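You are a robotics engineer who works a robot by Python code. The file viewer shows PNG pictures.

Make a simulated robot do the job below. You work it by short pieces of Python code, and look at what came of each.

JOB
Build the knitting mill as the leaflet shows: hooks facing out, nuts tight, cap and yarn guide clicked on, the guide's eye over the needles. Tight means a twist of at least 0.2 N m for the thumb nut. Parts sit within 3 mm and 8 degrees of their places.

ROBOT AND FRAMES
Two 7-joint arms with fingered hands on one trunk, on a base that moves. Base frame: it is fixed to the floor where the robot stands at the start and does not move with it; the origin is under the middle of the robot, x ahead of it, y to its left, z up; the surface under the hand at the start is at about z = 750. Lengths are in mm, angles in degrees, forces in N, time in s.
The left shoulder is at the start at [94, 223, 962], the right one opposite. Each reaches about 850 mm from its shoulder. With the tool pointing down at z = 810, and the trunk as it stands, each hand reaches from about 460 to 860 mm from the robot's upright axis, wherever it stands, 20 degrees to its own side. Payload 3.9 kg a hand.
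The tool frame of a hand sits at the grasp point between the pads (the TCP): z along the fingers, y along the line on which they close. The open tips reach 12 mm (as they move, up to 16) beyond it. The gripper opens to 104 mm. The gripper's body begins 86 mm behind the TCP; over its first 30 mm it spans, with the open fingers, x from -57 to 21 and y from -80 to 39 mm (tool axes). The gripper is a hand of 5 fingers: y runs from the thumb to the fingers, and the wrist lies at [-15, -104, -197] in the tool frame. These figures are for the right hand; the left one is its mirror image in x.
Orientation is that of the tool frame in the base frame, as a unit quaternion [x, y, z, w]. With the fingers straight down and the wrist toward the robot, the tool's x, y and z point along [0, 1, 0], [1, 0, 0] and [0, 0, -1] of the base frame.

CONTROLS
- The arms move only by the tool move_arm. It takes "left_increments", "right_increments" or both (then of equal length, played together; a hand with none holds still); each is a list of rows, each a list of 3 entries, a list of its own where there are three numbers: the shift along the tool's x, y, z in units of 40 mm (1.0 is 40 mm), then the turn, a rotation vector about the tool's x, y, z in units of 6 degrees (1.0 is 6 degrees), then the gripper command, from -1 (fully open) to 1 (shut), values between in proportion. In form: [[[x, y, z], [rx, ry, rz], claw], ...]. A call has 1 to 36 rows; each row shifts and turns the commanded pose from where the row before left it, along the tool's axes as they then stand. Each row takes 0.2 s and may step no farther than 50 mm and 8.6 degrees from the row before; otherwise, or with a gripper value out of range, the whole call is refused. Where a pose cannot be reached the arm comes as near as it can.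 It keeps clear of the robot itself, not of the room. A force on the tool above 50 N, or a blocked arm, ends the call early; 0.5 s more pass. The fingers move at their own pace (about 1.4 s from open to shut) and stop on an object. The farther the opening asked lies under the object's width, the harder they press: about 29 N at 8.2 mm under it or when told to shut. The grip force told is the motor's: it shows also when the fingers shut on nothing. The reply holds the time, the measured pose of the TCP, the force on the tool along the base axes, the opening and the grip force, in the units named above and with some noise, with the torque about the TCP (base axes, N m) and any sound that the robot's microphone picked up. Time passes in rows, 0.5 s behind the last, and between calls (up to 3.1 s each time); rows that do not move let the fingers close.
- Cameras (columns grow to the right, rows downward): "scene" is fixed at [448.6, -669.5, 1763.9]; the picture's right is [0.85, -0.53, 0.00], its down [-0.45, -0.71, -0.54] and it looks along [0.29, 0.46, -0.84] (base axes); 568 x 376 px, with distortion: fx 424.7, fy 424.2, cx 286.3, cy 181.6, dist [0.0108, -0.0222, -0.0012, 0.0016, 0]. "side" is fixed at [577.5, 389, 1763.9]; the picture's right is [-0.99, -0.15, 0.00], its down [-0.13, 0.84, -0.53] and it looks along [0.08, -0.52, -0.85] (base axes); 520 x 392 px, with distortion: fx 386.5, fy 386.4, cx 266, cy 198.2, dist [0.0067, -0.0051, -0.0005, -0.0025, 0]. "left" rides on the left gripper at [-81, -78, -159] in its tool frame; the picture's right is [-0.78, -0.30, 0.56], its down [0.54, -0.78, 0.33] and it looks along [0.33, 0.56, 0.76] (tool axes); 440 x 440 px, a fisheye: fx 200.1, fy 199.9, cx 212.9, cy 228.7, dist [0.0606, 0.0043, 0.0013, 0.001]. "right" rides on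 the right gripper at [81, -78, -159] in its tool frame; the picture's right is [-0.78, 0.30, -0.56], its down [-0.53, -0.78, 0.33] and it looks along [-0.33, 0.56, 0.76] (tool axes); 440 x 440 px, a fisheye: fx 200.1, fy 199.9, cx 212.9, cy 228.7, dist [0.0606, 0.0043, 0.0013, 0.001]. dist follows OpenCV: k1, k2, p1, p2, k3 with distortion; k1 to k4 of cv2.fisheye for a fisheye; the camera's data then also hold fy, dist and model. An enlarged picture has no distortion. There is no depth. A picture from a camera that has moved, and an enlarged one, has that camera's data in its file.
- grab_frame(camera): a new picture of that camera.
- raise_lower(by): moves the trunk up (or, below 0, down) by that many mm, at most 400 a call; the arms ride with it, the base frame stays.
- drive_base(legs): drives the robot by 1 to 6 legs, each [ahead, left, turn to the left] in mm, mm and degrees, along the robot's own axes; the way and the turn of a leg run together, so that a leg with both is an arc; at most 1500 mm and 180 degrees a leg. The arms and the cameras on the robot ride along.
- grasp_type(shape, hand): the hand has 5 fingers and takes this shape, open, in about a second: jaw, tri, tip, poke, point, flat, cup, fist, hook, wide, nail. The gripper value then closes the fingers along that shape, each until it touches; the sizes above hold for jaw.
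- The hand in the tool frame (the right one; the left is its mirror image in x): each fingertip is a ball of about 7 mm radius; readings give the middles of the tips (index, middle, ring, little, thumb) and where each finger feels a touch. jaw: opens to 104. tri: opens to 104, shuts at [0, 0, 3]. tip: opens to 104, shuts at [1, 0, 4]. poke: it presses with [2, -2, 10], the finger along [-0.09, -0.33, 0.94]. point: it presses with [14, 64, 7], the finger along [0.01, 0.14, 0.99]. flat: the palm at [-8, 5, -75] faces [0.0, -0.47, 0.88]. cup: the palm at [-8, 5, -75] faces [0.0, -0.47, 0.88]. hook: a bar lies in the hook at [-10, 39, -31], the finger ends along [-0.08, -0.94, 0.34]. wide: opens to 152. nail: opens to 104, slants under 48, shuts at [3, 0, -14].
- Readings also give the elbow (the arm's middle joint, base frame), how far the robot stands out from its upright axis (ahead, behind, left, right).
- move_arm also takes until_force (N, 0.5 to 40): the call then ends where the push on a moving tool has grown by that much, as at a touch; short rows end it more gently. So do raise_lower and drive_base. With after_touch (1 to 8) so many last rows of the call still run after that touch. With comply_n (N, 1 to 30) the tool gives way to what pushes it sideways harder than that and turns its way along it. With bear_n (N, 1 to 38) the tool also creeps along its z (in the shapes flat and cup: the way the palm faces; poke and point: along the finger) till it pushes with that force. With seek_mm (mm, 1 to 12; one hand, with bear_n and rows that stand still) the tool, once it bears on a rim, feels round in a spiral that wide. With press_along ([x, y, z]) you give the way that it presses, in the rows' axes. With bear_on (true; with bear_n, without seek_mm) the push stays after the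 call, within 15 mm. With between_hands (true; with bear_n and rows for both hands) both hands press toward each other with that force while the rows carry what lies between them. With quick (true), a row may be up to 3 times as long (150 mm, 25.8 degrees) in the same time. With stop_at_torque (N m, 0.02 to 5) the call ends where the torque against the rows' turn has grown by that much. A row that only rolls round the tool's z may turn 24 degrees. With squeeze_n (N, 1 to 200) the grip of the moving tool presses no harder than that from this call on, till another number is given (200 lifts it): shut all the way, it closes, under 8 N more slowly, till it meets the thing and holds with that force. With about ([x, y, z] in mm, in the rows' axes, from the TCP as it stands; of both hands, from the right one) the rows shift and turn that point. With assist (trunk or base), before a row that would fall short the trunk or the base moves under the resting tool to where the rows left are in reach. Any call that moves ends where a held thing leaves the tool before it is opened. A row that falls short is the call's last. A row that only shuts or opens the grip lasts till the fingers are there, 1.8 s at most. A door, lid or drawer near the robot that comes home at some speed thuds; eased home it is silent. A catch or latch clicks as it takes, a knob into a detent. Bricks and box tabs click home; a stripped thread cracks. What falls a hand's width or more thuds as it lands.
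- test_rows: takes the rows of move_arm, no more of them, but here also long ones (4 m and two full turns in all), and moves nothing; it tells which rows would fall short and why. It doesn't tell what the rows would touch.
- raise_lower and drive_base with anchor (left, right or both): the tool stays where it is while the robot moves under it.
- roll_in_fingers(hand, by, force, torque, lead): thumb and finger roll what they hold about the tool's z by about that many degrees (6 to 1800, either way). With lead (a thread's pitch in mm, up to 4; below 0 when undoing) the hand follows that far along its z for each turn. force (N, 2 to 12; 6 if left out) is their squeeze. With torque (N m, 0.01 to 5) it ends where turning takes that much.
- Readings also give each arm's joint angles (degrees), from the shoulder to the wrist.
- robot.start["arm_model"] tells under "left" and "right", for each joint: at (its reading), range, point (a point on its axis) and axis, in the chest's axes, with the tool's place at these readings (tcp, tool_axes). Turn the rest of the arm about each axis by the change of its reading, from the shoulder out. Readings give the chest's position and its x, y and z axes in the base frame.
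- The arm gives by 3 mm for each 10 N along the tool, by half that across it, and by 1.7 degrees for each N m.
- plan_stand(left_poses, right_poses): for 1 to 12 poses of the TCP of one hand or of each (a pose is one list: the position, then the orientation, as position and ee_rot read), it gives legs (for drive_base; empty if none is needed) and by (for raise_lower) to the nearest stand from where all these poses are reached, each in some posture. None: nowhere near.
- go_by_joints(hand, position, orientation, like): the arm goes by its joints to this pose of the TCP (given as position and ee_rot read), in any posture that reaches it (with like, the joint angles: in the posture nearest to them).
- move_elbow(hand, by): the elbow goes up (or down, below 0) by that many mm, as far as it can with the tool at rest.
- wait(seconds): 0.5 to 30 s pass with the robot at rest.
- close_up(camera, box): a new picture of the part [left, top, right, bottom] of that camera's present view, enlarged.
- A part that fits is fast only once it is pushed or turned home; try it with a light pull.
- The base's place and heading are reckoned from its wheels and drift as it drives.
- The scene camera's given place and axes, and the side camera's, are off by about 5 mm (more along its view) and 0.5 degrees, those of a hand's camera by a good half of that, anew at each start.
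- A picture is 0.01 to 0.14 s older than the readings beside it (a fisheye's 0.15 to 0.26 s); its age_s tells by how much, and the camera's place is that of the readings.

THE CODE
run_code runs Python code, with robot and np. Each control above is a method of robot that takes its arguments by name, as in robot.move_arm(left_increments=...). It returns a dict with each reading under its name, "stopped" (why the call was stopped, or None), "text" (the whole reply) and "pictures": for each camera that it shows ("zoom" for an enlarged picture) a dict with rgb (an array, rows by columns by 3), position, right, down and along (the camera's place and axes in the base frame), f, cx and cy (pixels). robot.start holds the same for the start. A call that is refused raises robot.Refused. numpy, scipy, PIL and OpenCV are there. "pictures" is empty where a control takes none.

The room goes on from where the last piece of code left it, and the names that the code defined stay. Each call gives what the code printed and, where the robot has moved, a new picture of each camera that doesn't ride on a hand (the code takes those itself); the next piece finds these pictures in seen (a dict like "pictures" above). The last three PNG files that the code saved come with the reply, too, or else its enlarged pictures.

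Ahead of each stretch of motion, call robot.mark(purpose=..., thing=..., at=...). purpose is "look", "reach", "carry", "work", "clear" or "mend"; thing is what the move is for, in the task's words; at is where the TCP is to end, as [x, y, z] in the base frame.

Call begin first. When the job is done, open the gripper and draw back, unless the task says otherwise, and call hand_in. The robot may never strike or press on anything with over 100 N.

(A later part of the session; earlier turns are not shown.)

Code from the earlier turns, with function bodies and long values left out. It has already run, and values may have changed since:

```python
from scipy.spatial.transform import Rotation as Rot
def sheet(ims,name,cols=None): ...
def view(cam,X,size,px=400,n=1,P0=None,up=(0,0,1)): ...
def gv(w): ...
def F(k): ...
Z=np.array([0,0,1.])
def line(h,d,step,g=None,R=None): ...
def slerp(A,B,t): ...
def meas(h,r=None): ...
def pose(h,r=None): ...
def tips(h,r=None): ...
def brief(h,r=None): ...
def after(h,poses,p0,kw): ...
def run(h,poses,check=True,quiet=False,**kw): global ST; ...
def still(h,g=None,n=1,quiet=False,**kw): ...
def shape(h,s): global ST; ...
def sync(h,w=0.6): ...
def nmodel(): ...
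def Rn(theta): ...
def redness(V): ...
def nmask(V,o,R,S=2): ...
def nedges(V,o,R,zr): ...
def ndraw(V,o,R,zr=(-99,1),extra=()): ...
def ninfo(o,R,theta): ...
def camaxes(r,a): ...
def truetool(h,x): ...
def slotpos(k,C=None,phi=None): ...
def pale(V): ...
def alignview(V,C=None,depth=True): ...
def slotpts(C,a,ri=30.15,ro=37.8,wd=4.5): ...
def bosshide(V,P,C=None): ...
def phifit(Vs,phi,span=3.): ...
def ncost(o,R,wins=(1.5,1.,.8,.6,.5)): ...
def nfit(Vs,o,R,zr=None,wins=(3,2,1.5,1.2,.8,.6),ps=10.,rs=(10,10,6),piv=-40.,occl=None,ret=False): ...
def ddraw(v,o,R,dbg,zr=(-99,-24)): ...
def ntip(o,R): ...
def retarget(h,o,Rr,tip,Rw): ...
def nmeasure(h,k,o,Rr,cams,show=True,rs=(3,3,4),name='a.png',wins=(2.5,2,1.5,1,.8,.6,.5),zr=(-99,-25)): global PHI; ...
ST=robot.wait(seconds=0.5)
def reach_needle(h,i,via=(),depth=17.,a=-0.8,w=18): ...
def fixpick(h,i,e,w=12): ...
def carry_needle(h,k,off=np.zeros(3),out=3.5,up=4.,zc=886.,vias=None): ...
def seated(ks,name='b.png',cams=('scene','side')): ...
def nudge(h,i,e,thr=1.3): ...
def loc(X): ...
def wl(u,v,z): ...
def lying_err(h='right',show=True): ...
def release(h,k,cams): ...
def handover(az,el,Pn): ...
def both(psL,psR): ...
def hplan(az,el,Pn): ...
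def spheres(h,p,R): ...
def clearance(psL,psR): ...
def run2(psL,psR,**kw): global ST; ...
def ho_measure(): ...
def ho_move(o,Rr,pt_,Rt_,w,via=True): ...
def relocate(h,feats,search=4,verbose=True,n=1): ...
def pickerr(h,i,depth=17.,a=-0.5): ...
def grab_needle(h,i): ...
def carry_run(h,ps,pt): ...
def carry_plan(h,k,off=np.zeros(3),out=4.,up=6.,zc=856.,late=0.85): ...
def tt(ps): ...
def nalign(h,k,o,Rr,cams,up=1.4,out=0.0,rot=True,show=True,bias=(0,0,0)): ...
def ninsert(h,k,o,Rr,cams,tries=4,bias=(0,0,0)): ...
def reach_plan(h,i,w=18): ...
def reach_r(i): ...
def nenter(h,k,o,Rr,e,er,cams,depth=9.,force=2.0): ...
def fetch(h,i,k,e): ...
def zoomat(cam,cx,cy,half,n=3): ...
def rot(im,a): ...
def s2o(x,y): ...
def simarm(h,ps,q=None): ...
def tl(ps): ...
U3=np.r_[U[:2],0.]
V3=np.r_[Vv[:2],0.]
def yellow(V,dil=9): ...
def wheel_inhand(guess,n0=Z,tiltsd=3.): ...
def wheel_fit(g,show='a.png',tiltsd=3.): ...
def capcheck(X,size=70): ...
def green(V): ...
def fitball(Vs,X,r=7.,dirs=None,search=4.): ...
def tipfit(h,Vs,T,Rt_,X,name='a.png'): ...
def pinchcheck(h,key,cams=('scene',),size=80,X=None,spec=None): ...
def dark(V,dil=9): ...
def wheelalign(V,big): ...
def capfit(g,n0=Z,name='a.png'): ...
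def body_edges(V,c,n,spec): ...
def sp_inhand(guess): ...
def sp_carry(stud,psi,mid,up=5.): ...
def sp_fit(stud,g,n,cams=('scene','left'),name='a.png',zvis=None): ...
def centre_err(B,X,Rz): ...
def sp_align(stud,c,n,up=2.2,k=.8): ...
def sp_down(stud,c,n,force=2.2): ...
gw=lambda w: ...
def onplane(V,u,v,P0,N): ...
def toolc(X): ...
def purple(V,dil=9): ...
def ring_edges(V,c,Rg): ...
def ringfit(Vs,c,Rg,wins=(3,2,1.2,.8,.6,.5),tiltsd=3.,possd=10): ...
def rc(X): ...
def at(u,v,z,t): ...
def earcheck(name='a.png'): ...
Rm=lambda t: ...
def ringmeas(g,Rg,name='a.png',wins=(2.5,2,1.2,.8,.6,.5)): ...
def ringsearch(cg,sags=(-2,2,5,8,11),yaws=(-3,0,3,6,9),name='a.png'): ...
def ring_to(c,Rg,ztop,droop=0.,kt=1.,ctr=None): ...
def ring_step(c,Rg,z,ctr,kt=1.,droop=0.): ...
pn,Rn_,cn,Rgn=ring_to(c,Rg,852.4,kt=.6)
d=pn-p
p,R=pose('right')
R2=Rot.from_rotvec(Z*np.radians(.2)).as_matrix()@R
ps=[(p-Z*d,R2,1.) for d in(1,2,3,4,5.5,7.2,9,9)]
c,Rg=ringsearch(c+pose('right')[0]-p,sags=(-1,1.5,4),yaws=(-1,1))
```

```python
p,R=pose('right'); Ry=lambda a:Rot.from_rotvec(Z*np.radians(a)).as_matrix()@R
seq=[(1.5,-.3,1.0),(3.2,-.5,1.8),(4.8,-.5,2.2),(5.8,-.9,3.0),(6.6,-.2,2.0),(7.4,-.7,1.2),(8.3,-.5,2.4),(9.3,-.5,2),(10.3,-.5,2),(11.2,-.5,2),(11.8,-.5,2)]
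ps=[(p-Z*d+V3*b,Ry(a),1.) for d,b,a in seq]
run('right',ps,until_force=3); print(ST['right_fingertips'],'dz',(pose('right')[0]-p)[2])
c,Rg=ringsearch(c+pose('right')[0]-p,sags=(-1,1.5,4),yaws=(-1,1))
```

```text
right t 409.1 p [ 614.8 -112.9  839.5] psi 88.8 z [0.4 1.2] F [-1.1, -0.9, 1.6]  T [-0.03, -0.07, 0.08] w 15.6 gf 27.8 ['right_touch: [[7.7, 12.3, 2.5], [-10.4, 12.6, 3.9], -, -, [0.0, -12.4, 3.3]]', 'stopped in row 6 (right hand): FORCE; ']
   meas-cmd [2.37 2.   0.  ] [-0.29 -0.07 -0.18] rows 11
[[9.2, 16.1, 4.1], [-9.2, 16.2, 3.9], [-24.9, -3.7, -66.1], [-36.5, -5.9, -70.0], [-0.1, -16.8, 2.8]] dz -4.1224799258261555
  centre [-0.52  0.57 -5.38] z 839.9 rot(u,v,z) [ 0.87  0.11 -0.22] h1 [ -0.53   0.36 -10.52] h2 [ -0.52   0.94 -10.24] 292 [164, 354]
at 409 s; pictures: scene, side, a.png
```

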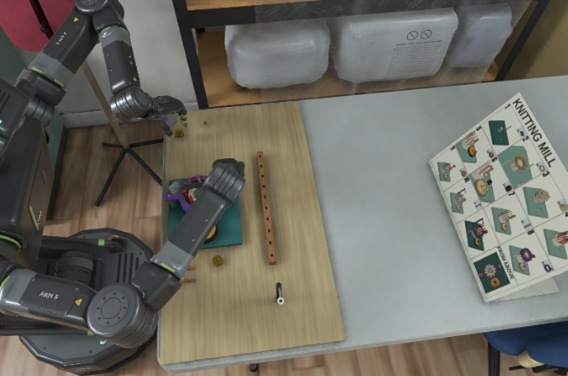

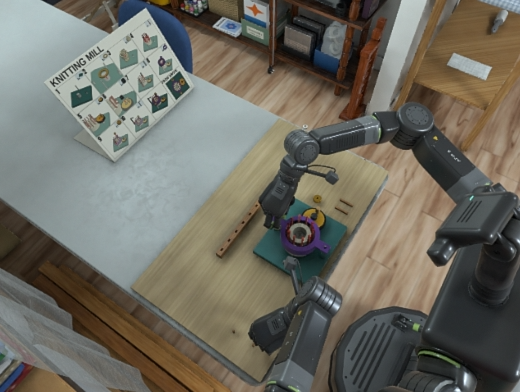

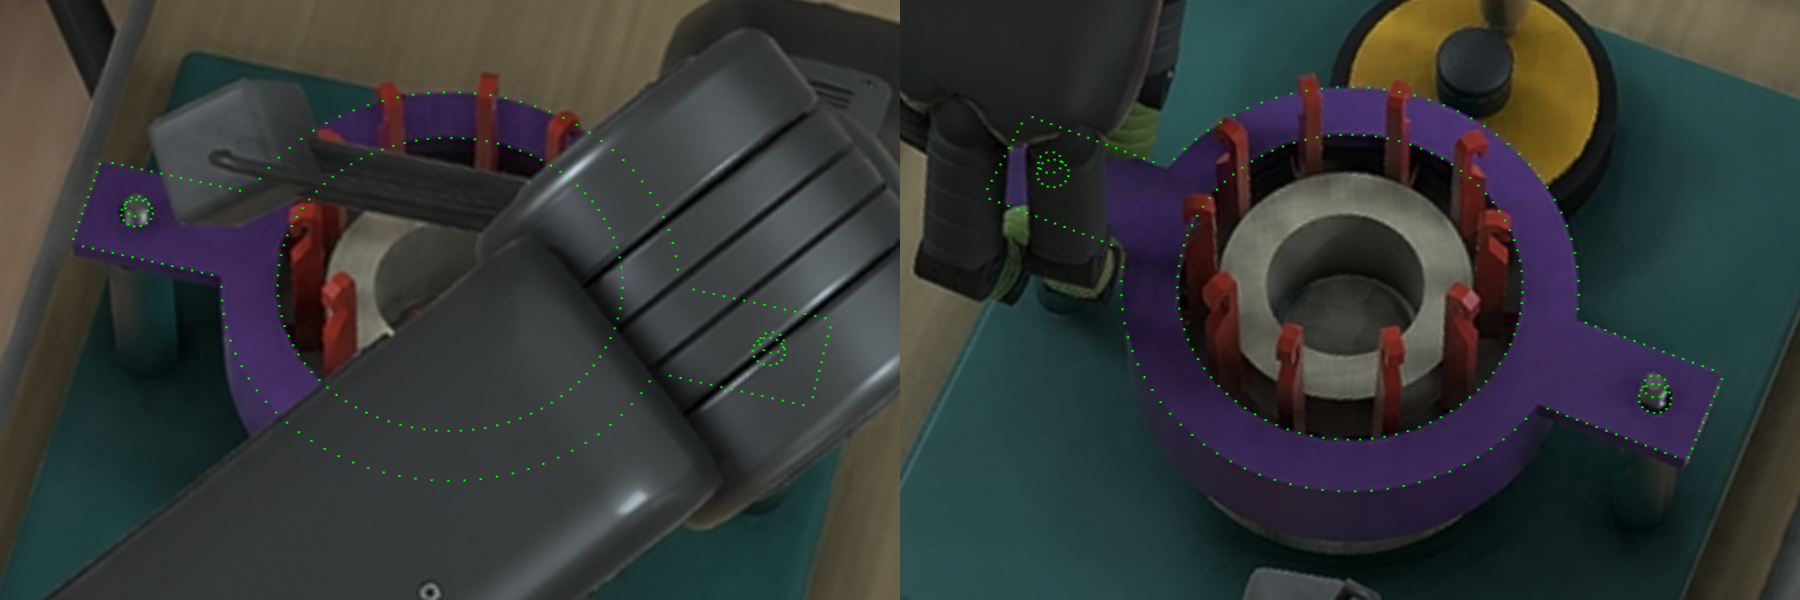

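```python
p,R=pose('right'); Ry=lambda a:Rot.from_rotvec(Z*np.radians(a)).as_matrix()@R
seq=[(-.8,.3,-.2,.4),(-.6,.5,-.4,.9),(0,.6,-.5,1.5),(.5,.9,-.4,2.0),(.9,.5,-.8,2.2),(1.3,.2,-.4,1.4),(1.8,.5,-.1,.8),(2.5,.5,-.4,1.3),(3.6,.5,-.4,1.3),(4.8,.5,-.4,1.3),(5.8,.5,-.4,1.3),(6.6,.5,-.4,1.3),(7.2,.5,-.4,1.3)]
ps=[(p-Z*d+U3*a+V3*b,Ry(y),1.) for d,a,b,y in seq]
run('right',ps,until_force=4,squeeze_n=15); print(ST['right_fingertips'],'dz',(pose('right')[0]-p)[2])
c,Rg=ringsearch(c+pose('right')[0]-p,sags=(-1,1,3),yaws=(0,))
```

```text
right t 411.1 p [ 615.9 -113.2  839.2] psi 90.2 z [0.4 1.3] F [1.5, -0.7, 1.3]  T [-0.01, -0.02, -0.02] w 16.8 gf 15.2 ['right_touch: [[8.9, 10.9, 4.3], [-9.1, 10.8, 3.6], -, -, [1.0, -13.1, 2.8]]', 'stopped in row 7 (right hand): FORCE; ']
   meas-cmd [2.82 2.43 0.2 ] [-0.18 -0.12 -0.77] rows 13
[[7.5, 15.9, 3.7], [-9.7, 16.4, 3.1], [-24.9, -3.7, -66.1], [-36.5, -5.9, -70.0], [0.2, -17.7, 3.3]] dz -0.5
  centre [-0.55  0.59 -5.37] z 840.0 rot(u,v,z) [ 0.64  0.12 -0.19] h1 [ -0.57   0.4  -10.52] h2 [ -0.55   0.9  -10.22] 273 [163, 346]
at 411 s; pictures: scene, side, a.png
```

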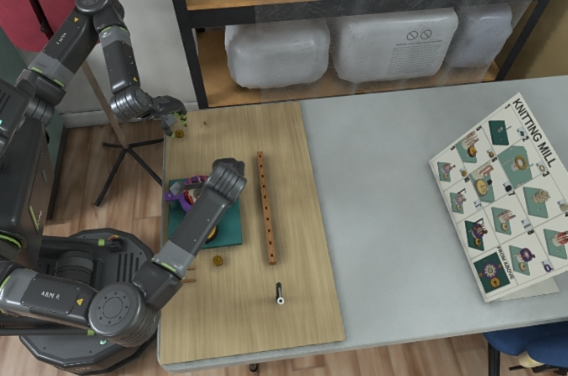

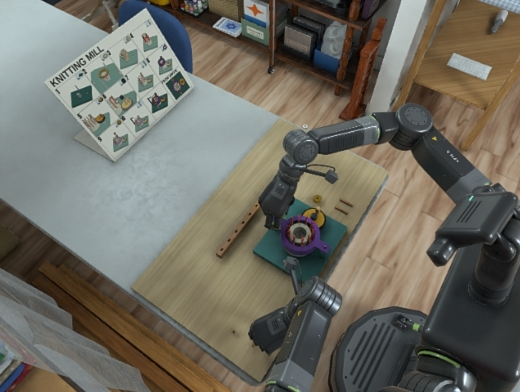

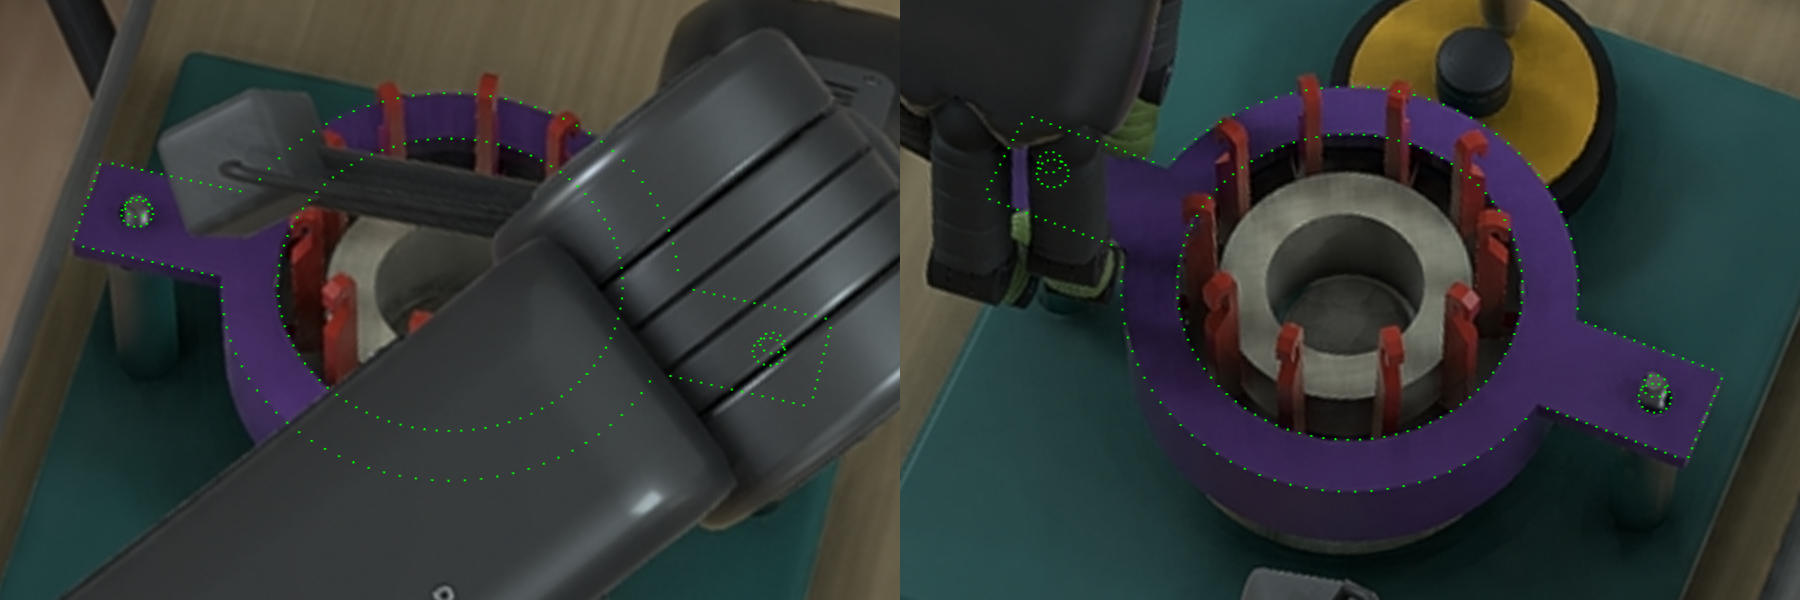

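```python
p,R=pose('right')
run('right',[(p+Z*1.6,R,1.)]+[(p+Z*2.6,R,1.)]*3); print(ST['right_fingertips'])
c,Rg=ringsearch(c+Z,sags=(-1,0.5),yaws=(0,))
sheet([view('scene',F('stud2')-Z*12,44,500,4),view('side',F('stud2')-Z*12,44,500,4),view('right',F('stud1')-Z*10,44,500,3)],'b.png')
```

```text
right t 412.0 p [ 615.6 -113.3  839.5] psi 90.2 z [0.5 1.2] F [2.9, -0.7, 0.6] [3.14, -0.79, -0.09] T [0.0, 0.0, 0.01] w 17.2 gf 15.0 ['right_touch: [[9.0, 11.4, 4.0], [-8.8, 10.9, 3.6], -, -, [0.2, -13.2, 2.5]]']
   meas-cmd [ 2.52  2.33 -2.1 ] [-0.32 -0.21 -0.77] rows 4
[[7.5, 15.9, 3.7], [-9.7, 16.4, 3.1], [-24.9, -3.7, -66.1], [-36.5, -5.9, -70.0], [0.2, -17.7, 3.3]]
  centre [-0.53  0.55 -5.29] z 840.0 rot(u,v,z) [ 0.71  0.02 -0.21] h1 [ -0.54   0.34 -10.31] h2 [ -0.53   0.89 -10.26] 286 [165, 353]
at 412 s; pictures: scene, side, a.png, b.png
```

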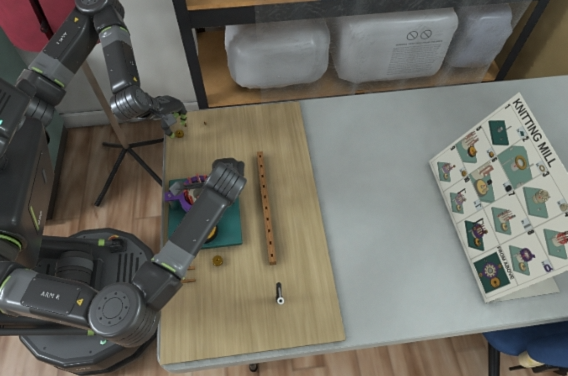

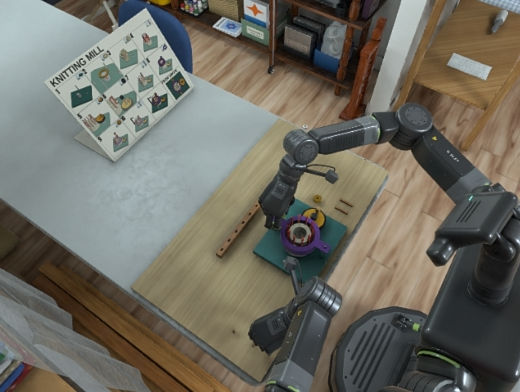

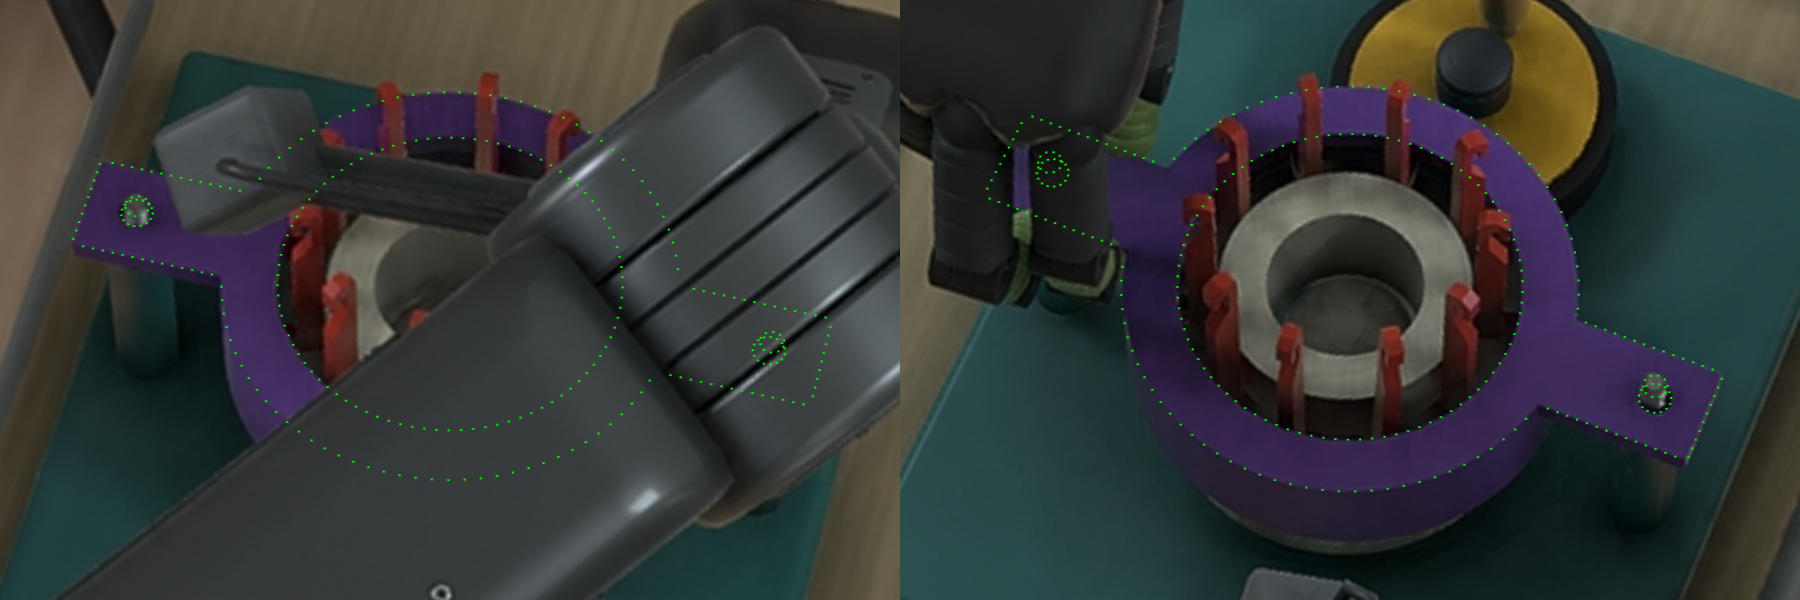

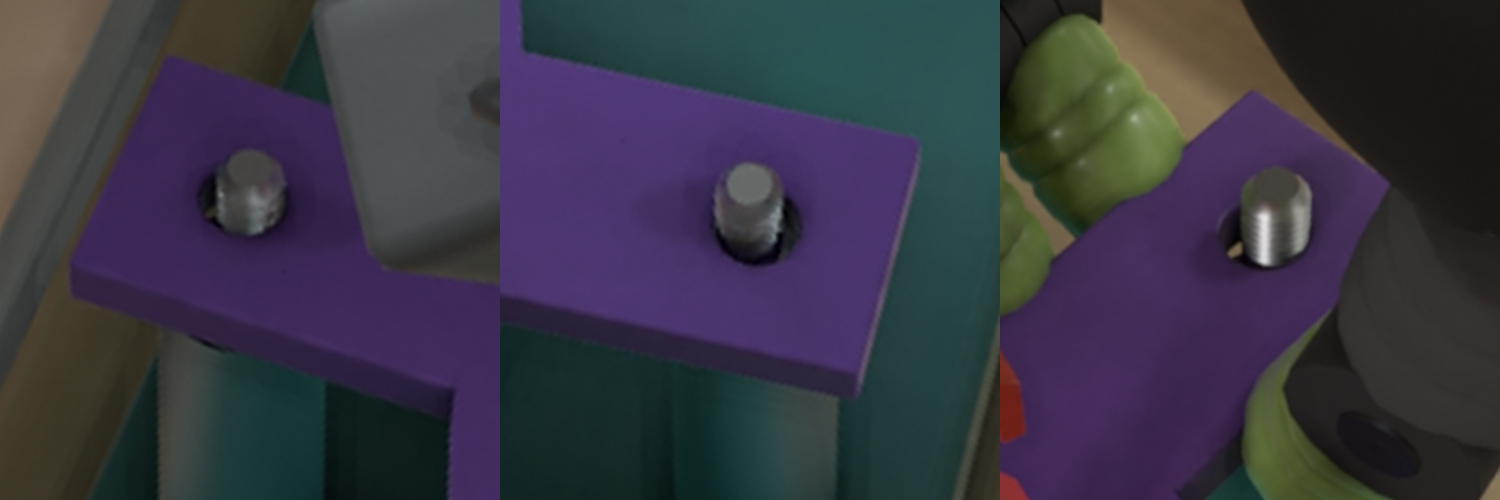

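```python
p,R=pose('right'); R2=Rot.from_rotvec(Z*np.radians(.6)).as_matrix()@R
run('right',[(p+U3*1.3,R2,1.)]+[(p+U3*2.3-V3*.1,R2,1.)]*4); f=np.array(ST['right_mean force']); print('F local',f@U3,f@V3,f[2],ST['right_fingertips'])
c,Rg=ringsearch(c,sags=(-1.5,0.5),yaws=(0,))
sheet([view('scene',F('stud2')-Z*12,44,500,4),view('side',F('stud2')-Z*12,44,500,4),view('right',F('stud1')-Z*10,44,500,3)],'b.png')
```

```text
right t 413.1 p [ 616.2 -114.7  840.5] psi 90.6 z [0.5 1.2] F [0.1, 0.5, -0.9] [0.07, 0.63, -0.45] T [-0.06, -0.06, 0.03] w 16.7 gf 15.1 ['right_touch: [[8.9, 11.8, 4.4], [-7.1, 11.1, 4.5], -, -, [0.5, -12.9, 2.7]]']
   meas-cmd [ 1.07  1.99 -1.1 ] [-0.32 -0.22 -1.01] rows 5
F local -0.1996606840678078 0.6016108470079101 -0.45 [[8.2, 16.5, 3.9], [-9.7, 16.4, 3.1], [-24.9, -3.7, -66.1], [-36.5, -5.9, -70.0], [0.2, -17.7, 3.3]]
  centre [-0.14 -0.3  -7.35] z 838.0 rot(u,v,z) [ 0.67 -2.62 -0.14] h1 [-0.   -0.44 -8.88] h2 [  0.17  -0.03 -15.81] 280 [151, 354]
at 413 s; pictures: scene, side, a.png, b.png
```

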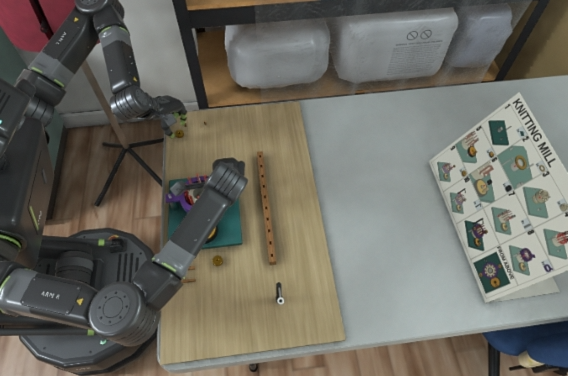

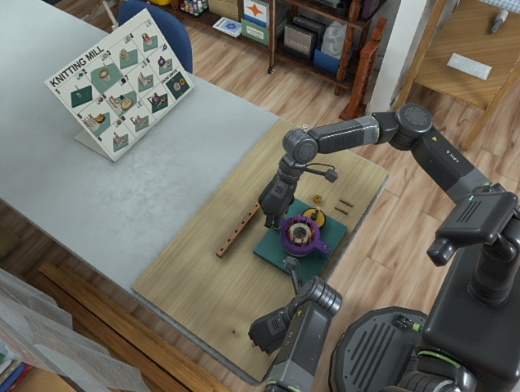

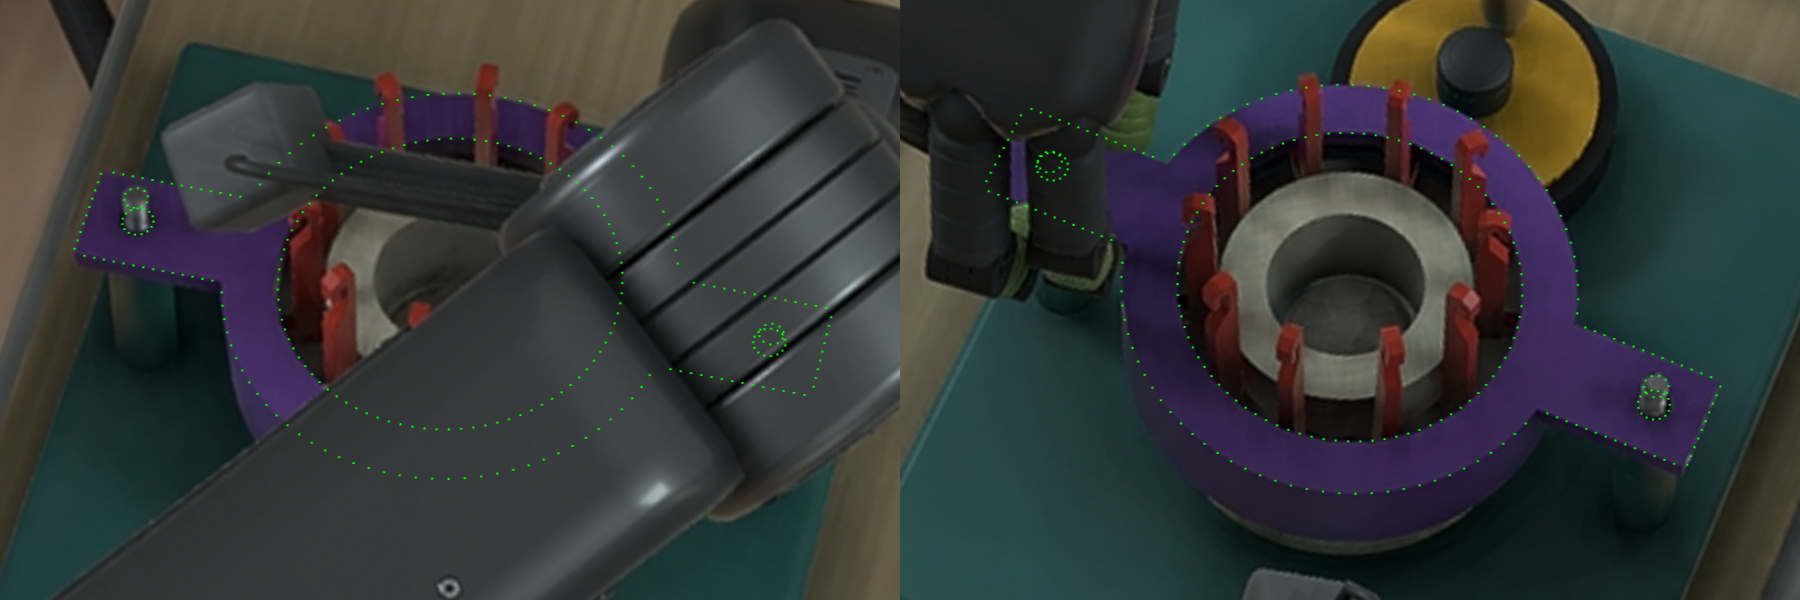

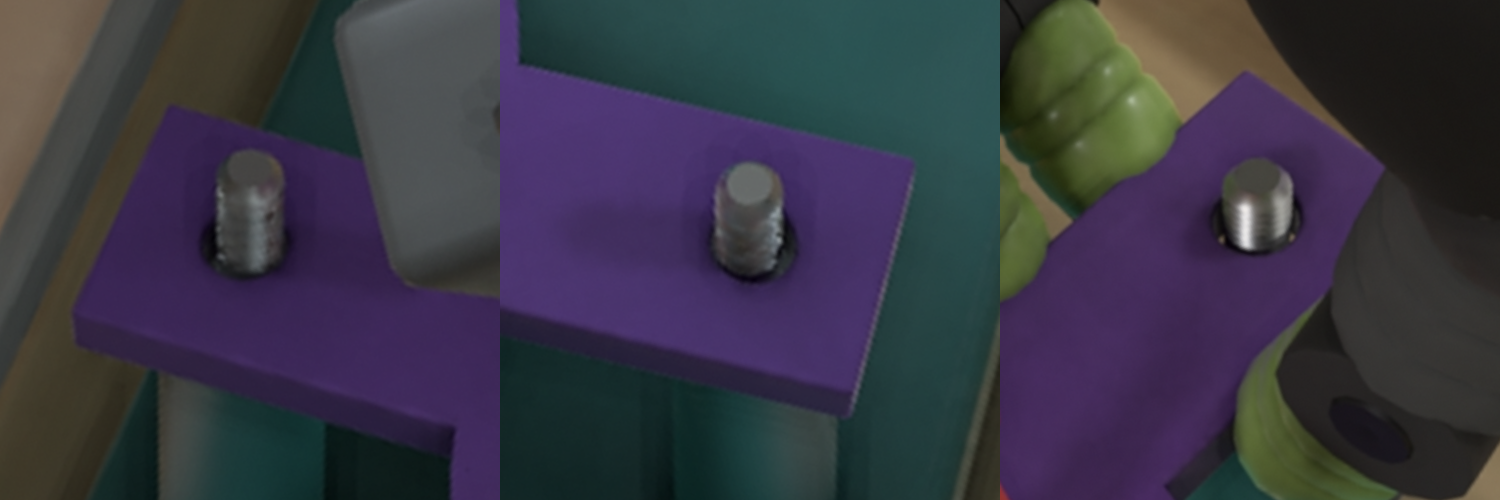

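```python
import inspect
print(c, Rg)
print(pose('right'))
```

```text
[555.64 -86.15 837.97] [[-0.91 -0.42 -0.05]
 [ 0.42 -0.91  0.01]
 [-0.05 -0.01  1.  ]]
(array([ 615.13, -116.69,  841.6 ]), array([[-0.92,  0.39,  0.  ],
       [ 0.39,  0.92,  0.03],
       [ 0.01,  0.03, -1.  ]]))
at 413 s; pictures: none, as the robot has not moved
```

```python
p,R=pose('right')
robot.mark(purpose='carry',thing='cam ring',at=[float(x) for x in p+V3*0.3-Z*8])
run('right',line('right',V3*0.3-Z*8,0.8),check=False,until_force=3.5)
print(ST['text'])
c,Rg=ringsearch(c-Z*4,sags=(-4,-2,0,2,4),yaws=(-2,0,2))
```

```text
right t 415.5 p [ 616.5 -114.   834.1] psi 90.5 z [0.6 1. ] F [-0.2, 0.4, -1.3]  T [-0.02, -0.02, -0.03] w 16.7 gf 15.0 ['right_touch: [[9.2, 12.4, 3.8], [-9.1, 10.1, 3.7], -, -, [0.1, -12.6, 3.6]]']
   meas-cmd [1.24 2.41 0.5 ] [-0.45 -0.3  -1.12] rows 11
time: 415.5
left_position: [602.2, 176.2, 797.7]
left_ee_rot: [0.497, 0.868, 0.001, -0.001]
left_wrist_force: [-0.5, 0.5, -0.2]
left_wrist_torque: [-0.02, -0.02, 0.0]
left_gripper_width: 37.2
left_finger_force: 0.1
left_shape: tip
left_fingertips: [[-0.8, 26.6, 4.4], [8.7, -2.9, -46.8], [25.0, -7.6, -55.1], [35.2, -8.6, -62.0], [0.3, -28.3, 3.0]]
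left_joint angles: [139.2, 50.3, -117.3, 135.9, 76.9, -101.5, 135.5]
left_elbow: [555.2, 424.2, 1072.1]
right_position: [616.5, -114.0, 834.1]
right_ee_rot: [0.21, 0.978, 0.01, 0.003]
right_wrist_force: [-0.2, 0.4, -1.3]
right_wrist_torque: [-0.02, -0.02, -0.03]
right_gripper_width: 16.7
right_finger_force: 15.0
right_shape: tri
right_fingertips: [[8.2, 16.5, 3.9], [-9.7, 16.4, 3.1], [-24.9, -3.7, -66.1], [-36.5, -5.9, -70.0], [0.1, -17.0, 3.5]]
right_touch: [[9.2, 12.4, 3.8], [-9.1, 10.1, 3.7], -, -, [0.1, -12.6, 3.6]]
right_joint angles: [115.4, 24.6, -90.1, 78.9, 120.7, -64.3, -41.3]
right_elbow: [310.9, -349.4, 1004.9]
right joints allow a turn about the tool's z of: [200.0, -70.0]
trunk travel left (down, up): [-100.0, 292.0]
robot x, y, heading: [97.6, 132.2, -25.2]
stands out: [644.0, 446.0, 538.0, 407.0]
chest position: [149.9, 105.0, 972.7]
chest axes: [[0.8631, -0.4067, -0.2995], [0.426, 0.9047, -0.0008], [0.2713, -0.1269, 0.9541]]
  centre [  0.74  -0.28 -11.27] z 834.1 rot(u,v,z) [0.47 0.04 0.33] h1 [  0.73   0.2  -16.31] h2 [  0.74  -0.67 -16.22] 285 [169, 347]
at 416 s; pictures: scene, side, a.png
```

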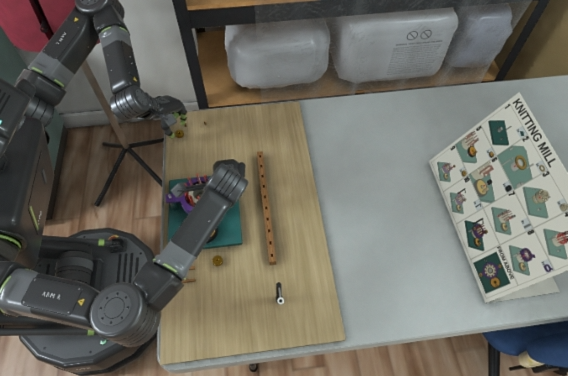

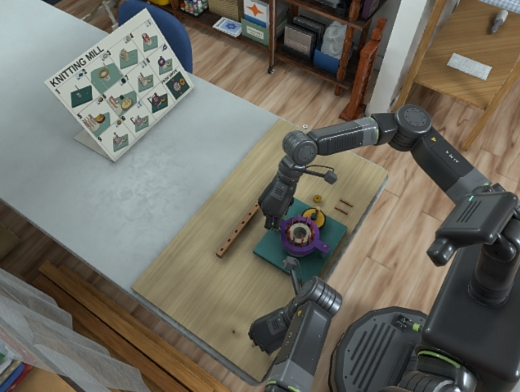

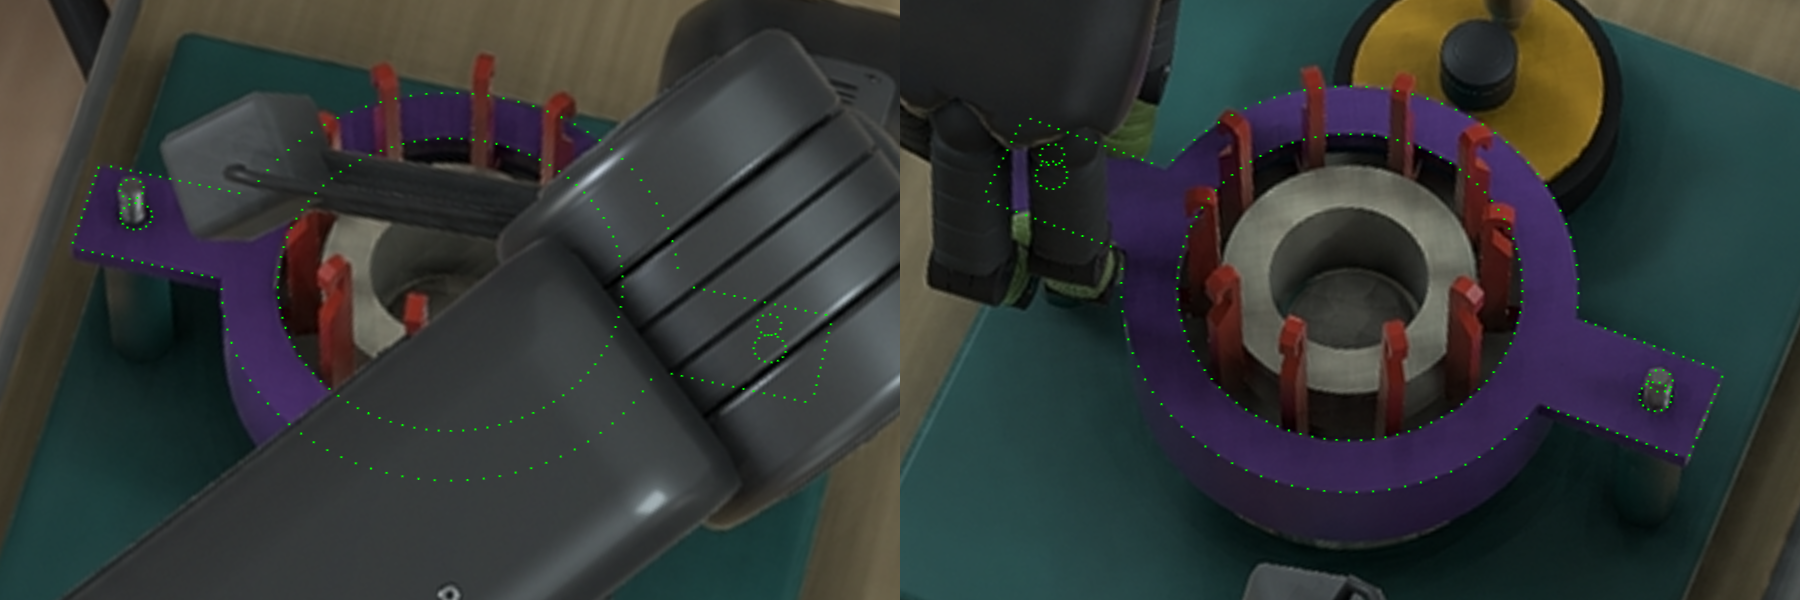

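```python
run('right',line('right',-Z*3,0.6),check=False,until_force=3.0)
c,Rg=ringmeas(c-Z*1,Rg)
```

```text
right t 416.9 p [ 616.4 -113.9  833.8] psi 90.5 z [0.5 1.2] F [0.1, -0.2, 1.1]  T [0.01, -0.04, 0.01] w 16.9 gf 15.2 ['right_touch: [[9.2, 12.2, 4.1], [-8.6, 11.4, 3.7], -, -, [-0.5, -11.9, 2.8]]', 'stopped in row 4 (right hand): FORCE; ']
   meas-cmd [1.14 2.51 0.2 ] [-0.32 -0.22 -1.12] rows 5
  centre [  0.59  -0.27 -11.24] z 834.1 rot(u,v,z) [ 0.37 -0.02  0.32] h1 [  0.58   0.19 -16.2 ] h2 [  0.6   -0.66 -16.28] 267 [169, 343]
at 417 s; pictures: scene, side, a.png
```

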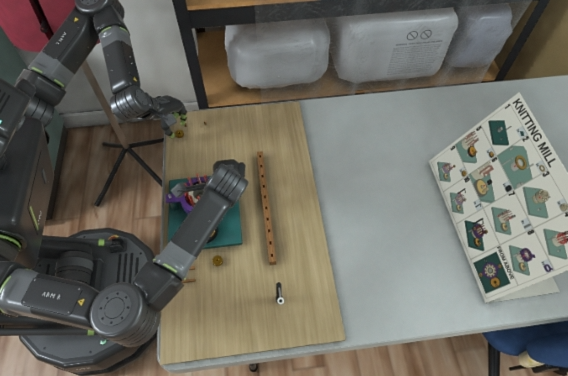

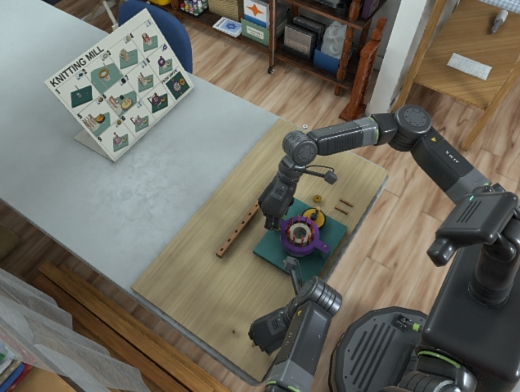

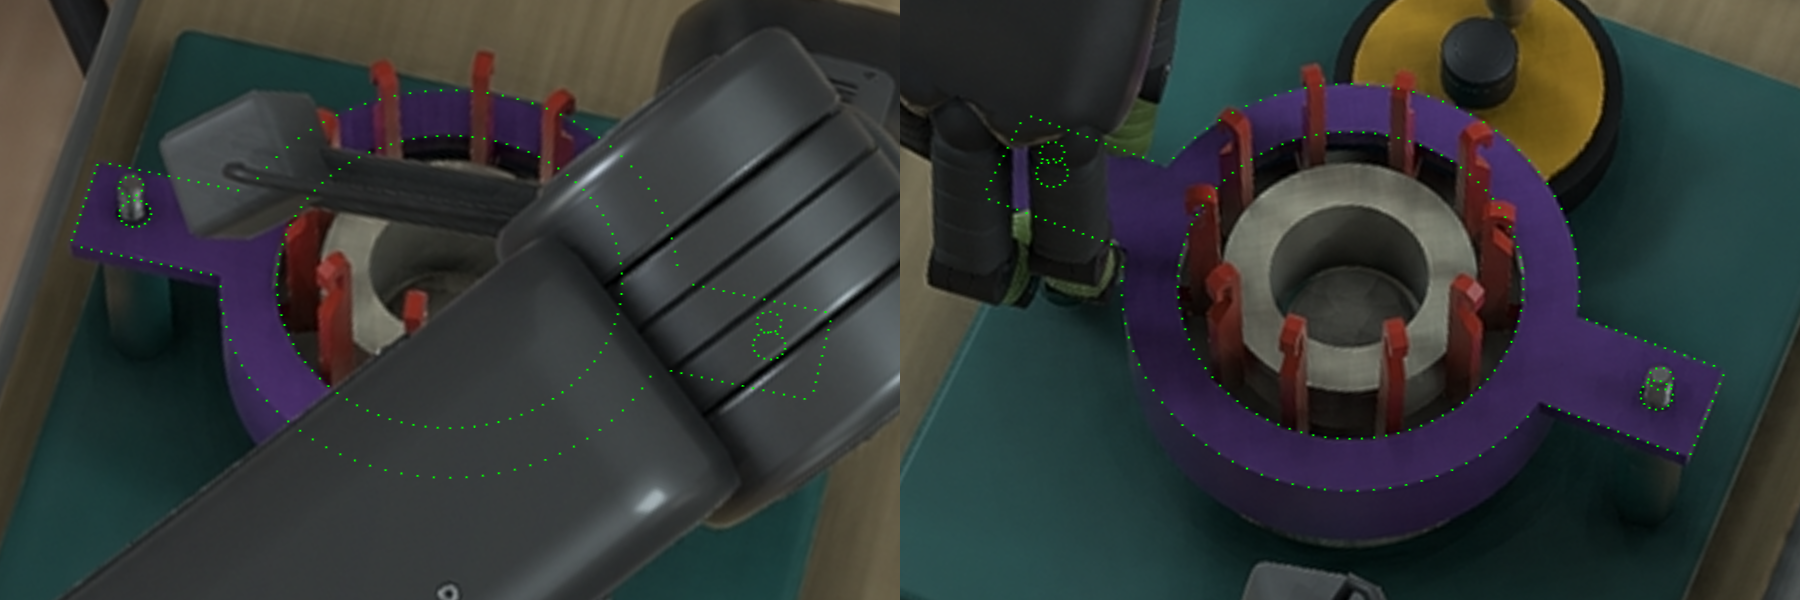

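```python
p,R=pose('right')
robot.mark(purpose='clear',thing='cam ring',at=[float(x) for x in p+Z*60])
still('right',gv(38),1)
z1=robot.close_up(camera='scene',box=[455,190,568,305])['pictures']['zoom']
z2=robot.close_up(camera='side',box=[95,40,200,165])['pictures']['zoom']
print(z1['rgb'].shape,z2['rgb'].shape)
from PIL import Image
Image.fromarray(z1['rgb']).resize((900,916),Image.LANCZOS).save('a.png')
Image.fromarray(z2['rgb']).resize((840,1000),Image.LANCZOS).save('b.png')
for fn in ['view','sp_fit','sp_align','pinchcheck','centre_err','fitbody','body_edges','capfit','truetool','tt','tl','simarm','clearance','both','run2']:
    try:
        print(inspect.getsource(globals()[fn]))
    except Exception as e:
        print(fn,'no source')
```

```text
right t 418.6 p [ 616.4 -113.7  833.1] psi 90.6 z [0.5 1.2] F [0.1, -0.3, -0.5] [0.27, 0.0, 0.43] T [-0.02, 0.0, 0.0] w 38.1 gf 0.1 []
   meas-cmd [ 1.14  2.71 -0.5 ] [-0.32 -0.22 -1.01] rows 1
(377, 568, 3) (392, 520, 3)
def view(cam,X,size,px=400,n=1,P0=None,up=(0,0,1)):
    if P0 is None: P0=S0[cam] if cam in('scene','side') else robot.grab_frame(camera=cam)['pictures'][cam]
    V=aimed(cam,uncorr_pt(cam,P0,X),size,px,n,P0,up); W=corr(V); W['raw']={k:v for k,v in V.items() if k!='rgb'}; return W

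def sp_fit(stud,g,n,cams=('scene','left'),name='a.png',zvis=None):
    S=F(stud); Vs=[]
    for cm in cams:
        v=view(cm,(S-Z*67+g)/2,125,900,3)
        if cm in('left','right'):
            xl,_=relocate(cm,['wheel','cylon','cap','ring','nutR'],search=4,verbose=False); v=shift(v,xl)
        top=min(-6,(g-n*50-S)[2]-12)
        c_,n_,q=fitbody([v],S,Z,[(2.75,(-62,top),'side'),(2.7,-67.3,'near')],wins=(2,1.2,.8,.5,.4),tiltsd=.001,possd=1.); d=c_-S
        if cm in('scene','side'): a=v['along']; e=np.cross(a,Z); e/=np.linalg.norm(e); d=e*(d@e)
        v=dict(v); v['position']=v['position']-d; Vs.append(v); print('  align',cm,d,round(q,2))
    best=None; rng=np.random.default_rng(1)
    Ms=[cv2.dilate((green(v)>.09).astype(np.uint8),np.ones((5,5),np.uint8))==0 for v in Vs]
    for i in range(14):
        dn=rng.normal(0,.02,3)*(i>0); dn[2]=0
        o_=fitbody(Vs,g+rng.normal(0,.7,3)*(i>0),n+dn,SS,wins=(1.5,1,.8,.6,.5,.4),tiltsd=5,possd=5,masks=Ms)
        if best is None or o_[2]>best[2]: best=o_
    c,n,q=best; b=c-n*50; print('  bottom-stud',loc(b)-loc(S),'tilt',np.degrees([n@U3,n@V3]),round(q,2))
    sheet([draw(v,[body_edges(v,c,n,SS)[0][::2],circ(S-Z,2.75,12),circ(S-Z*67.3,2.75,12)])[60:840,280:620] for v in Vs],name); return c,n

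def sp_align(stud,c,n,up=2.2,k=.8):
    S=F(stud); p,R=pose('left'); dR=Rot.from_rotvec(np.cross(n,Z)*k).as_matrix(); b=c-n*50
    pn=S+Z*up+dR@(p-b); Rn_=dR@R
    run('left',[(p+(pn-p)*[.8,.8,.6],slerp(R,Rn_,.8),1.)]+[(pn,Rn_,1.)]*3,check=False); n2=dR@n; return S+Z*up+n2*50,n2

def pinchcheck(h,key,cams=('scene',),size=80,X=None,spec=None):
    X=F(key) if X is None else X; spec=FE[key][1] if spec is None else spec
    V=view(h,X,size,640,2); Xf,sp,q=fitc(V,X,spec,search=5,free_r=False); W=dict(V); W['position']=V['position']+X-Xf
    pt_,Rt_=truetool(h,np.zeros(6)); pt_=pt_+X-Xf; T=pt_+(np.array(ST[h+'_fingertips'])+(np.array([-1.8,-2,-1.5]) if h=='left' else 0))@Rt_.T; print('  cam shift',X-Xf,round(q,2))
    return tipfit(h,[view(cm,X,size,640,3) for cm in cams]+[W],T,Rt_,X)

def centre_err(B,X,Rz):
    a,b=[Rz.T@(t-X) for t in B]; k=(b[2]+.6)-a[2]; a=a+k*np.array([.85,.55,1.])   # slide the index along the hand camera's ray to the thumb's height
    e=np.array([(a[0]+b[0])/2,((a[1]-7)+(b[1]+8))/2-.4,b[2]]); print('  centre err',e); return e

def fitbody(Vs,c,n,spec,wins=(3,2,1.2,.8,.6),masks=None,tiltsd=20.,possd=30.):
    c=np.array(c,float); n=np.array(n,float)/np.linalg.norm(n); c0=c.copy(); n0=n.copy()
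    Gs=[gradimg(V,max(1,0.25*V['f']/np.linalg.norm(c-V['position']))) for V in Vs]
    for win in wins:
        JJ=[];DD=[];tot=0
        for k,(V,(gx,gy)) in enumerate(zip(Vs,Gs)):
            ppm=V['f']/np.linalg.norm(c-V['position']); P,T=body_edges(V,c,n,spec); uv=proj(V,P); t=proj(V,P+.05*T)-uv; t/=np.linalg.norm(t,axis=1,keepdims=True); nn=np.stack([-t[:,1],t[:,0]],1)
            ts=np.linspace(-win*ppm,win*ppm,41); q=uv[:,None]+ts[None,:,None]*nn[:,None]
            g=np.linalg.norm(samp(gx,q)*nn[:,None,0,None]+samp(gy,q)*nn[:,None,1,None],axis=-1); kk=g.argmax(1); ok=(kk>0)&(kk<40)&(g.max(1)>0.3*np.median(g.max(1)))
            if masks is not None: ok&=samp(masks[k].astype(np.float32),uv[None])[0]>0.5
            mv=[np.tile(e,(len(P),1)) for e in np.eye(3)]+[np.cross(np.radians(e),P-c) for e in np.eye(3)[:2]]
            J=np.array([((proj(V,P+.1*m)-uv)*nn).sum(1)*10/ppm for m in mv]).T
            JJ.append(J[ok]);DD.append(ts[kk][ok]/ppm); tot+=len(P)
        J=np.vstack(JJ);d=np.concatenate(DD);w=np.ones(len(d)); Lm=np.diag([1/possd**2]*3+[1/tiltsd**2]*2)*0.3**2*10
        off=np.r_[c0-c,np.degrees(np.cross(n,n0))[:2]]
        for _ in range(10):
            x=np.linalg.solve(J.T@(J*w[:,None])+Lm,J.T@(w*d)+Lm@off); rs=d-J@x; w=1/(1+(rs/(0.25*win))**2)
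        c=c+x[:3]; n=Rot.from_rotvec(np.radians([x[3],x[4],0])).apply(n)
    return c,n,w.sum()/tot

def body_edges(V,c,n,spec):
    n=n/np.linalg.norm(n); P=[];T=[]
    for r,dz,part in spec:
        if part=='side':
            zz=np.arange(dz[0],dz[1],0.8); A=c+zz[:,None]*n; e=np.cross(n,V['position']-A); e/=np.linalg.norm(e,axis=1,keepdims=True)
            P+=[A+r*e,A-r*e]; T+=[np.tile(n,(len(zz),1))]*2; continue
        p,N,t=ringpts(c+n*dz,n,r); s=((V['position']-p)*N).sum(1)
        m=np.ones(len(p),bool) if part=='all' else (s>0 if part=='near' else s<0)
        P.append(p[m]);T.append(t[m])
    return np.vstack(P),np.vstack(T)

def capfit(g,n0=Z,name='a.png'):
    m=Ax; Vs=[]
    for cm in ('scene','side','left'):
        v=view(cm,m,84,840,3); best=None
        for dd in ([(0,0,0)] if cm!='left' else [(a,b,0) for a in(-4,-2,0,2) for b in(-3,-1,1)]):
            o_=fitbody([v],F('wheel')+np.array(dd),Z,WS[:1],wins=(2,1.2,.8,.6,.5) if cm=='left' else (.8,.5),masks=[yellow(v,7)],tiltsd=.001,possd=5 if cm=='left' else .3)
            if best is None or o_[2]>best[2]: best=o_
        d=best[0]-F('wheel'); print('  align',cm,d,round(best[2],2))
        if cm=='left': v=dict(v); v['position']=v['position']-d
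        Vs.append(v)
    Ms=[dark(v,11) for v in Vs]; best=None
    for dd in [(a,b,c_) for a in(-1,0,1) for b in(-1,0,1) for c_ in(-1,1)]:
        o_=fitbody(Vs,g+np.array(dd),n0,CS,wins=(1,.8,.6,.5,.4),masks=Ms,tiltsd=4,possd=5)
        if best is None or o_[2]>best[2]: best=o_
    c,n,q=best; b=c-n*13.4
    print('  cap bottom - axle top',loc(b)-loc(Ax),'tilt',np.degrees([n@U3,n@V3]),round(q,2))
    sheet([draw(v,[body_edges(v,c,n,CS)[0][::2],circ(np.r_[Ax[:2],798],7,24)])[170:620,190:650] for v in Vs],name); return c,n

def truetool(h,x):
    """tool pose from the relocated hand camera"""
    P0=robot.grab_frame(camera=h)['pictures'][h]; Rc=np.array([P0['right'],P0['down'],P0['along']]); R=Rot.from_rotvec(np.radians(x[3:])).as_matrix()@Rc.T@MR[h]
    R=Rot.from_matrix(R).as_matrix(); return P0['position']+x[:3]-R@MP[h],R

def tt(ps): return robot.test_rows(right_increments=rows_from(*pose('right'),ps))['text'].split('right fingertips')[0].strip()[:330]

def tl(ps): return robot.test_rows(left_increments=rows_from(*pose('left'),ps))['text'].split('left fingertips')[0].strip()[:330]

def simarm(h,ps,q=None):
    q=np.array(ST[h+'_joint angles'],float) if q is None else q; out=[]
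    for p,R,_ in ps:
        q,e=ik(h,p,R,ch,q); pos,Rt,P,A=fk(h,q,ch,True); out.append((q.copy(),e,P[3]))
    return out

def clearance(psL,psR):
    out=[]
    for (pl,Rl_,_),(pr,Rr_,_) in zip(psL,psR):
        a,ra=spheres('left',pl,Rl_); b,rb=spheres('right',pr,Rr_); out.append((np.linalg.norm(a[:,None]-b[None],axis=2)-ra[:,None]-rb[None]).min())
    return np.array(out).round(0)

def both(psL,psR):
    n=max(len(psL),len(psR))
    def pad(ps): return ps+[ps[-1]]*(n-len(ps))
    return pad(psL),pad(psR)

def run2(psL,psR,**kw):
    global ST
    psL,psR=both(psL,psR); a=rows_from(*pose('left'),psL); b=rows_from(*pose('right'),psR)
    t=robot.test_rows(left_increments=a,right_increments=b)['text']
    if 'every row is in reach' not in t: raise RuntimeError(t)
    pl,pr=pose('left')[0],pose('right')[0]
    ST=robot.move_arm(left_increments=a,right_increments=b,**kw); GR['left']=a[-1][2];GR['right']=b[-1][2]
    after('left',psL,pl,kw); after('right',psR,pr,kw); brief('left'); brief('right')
at 419 s; pictures: scene, side, a.png, b.png
```

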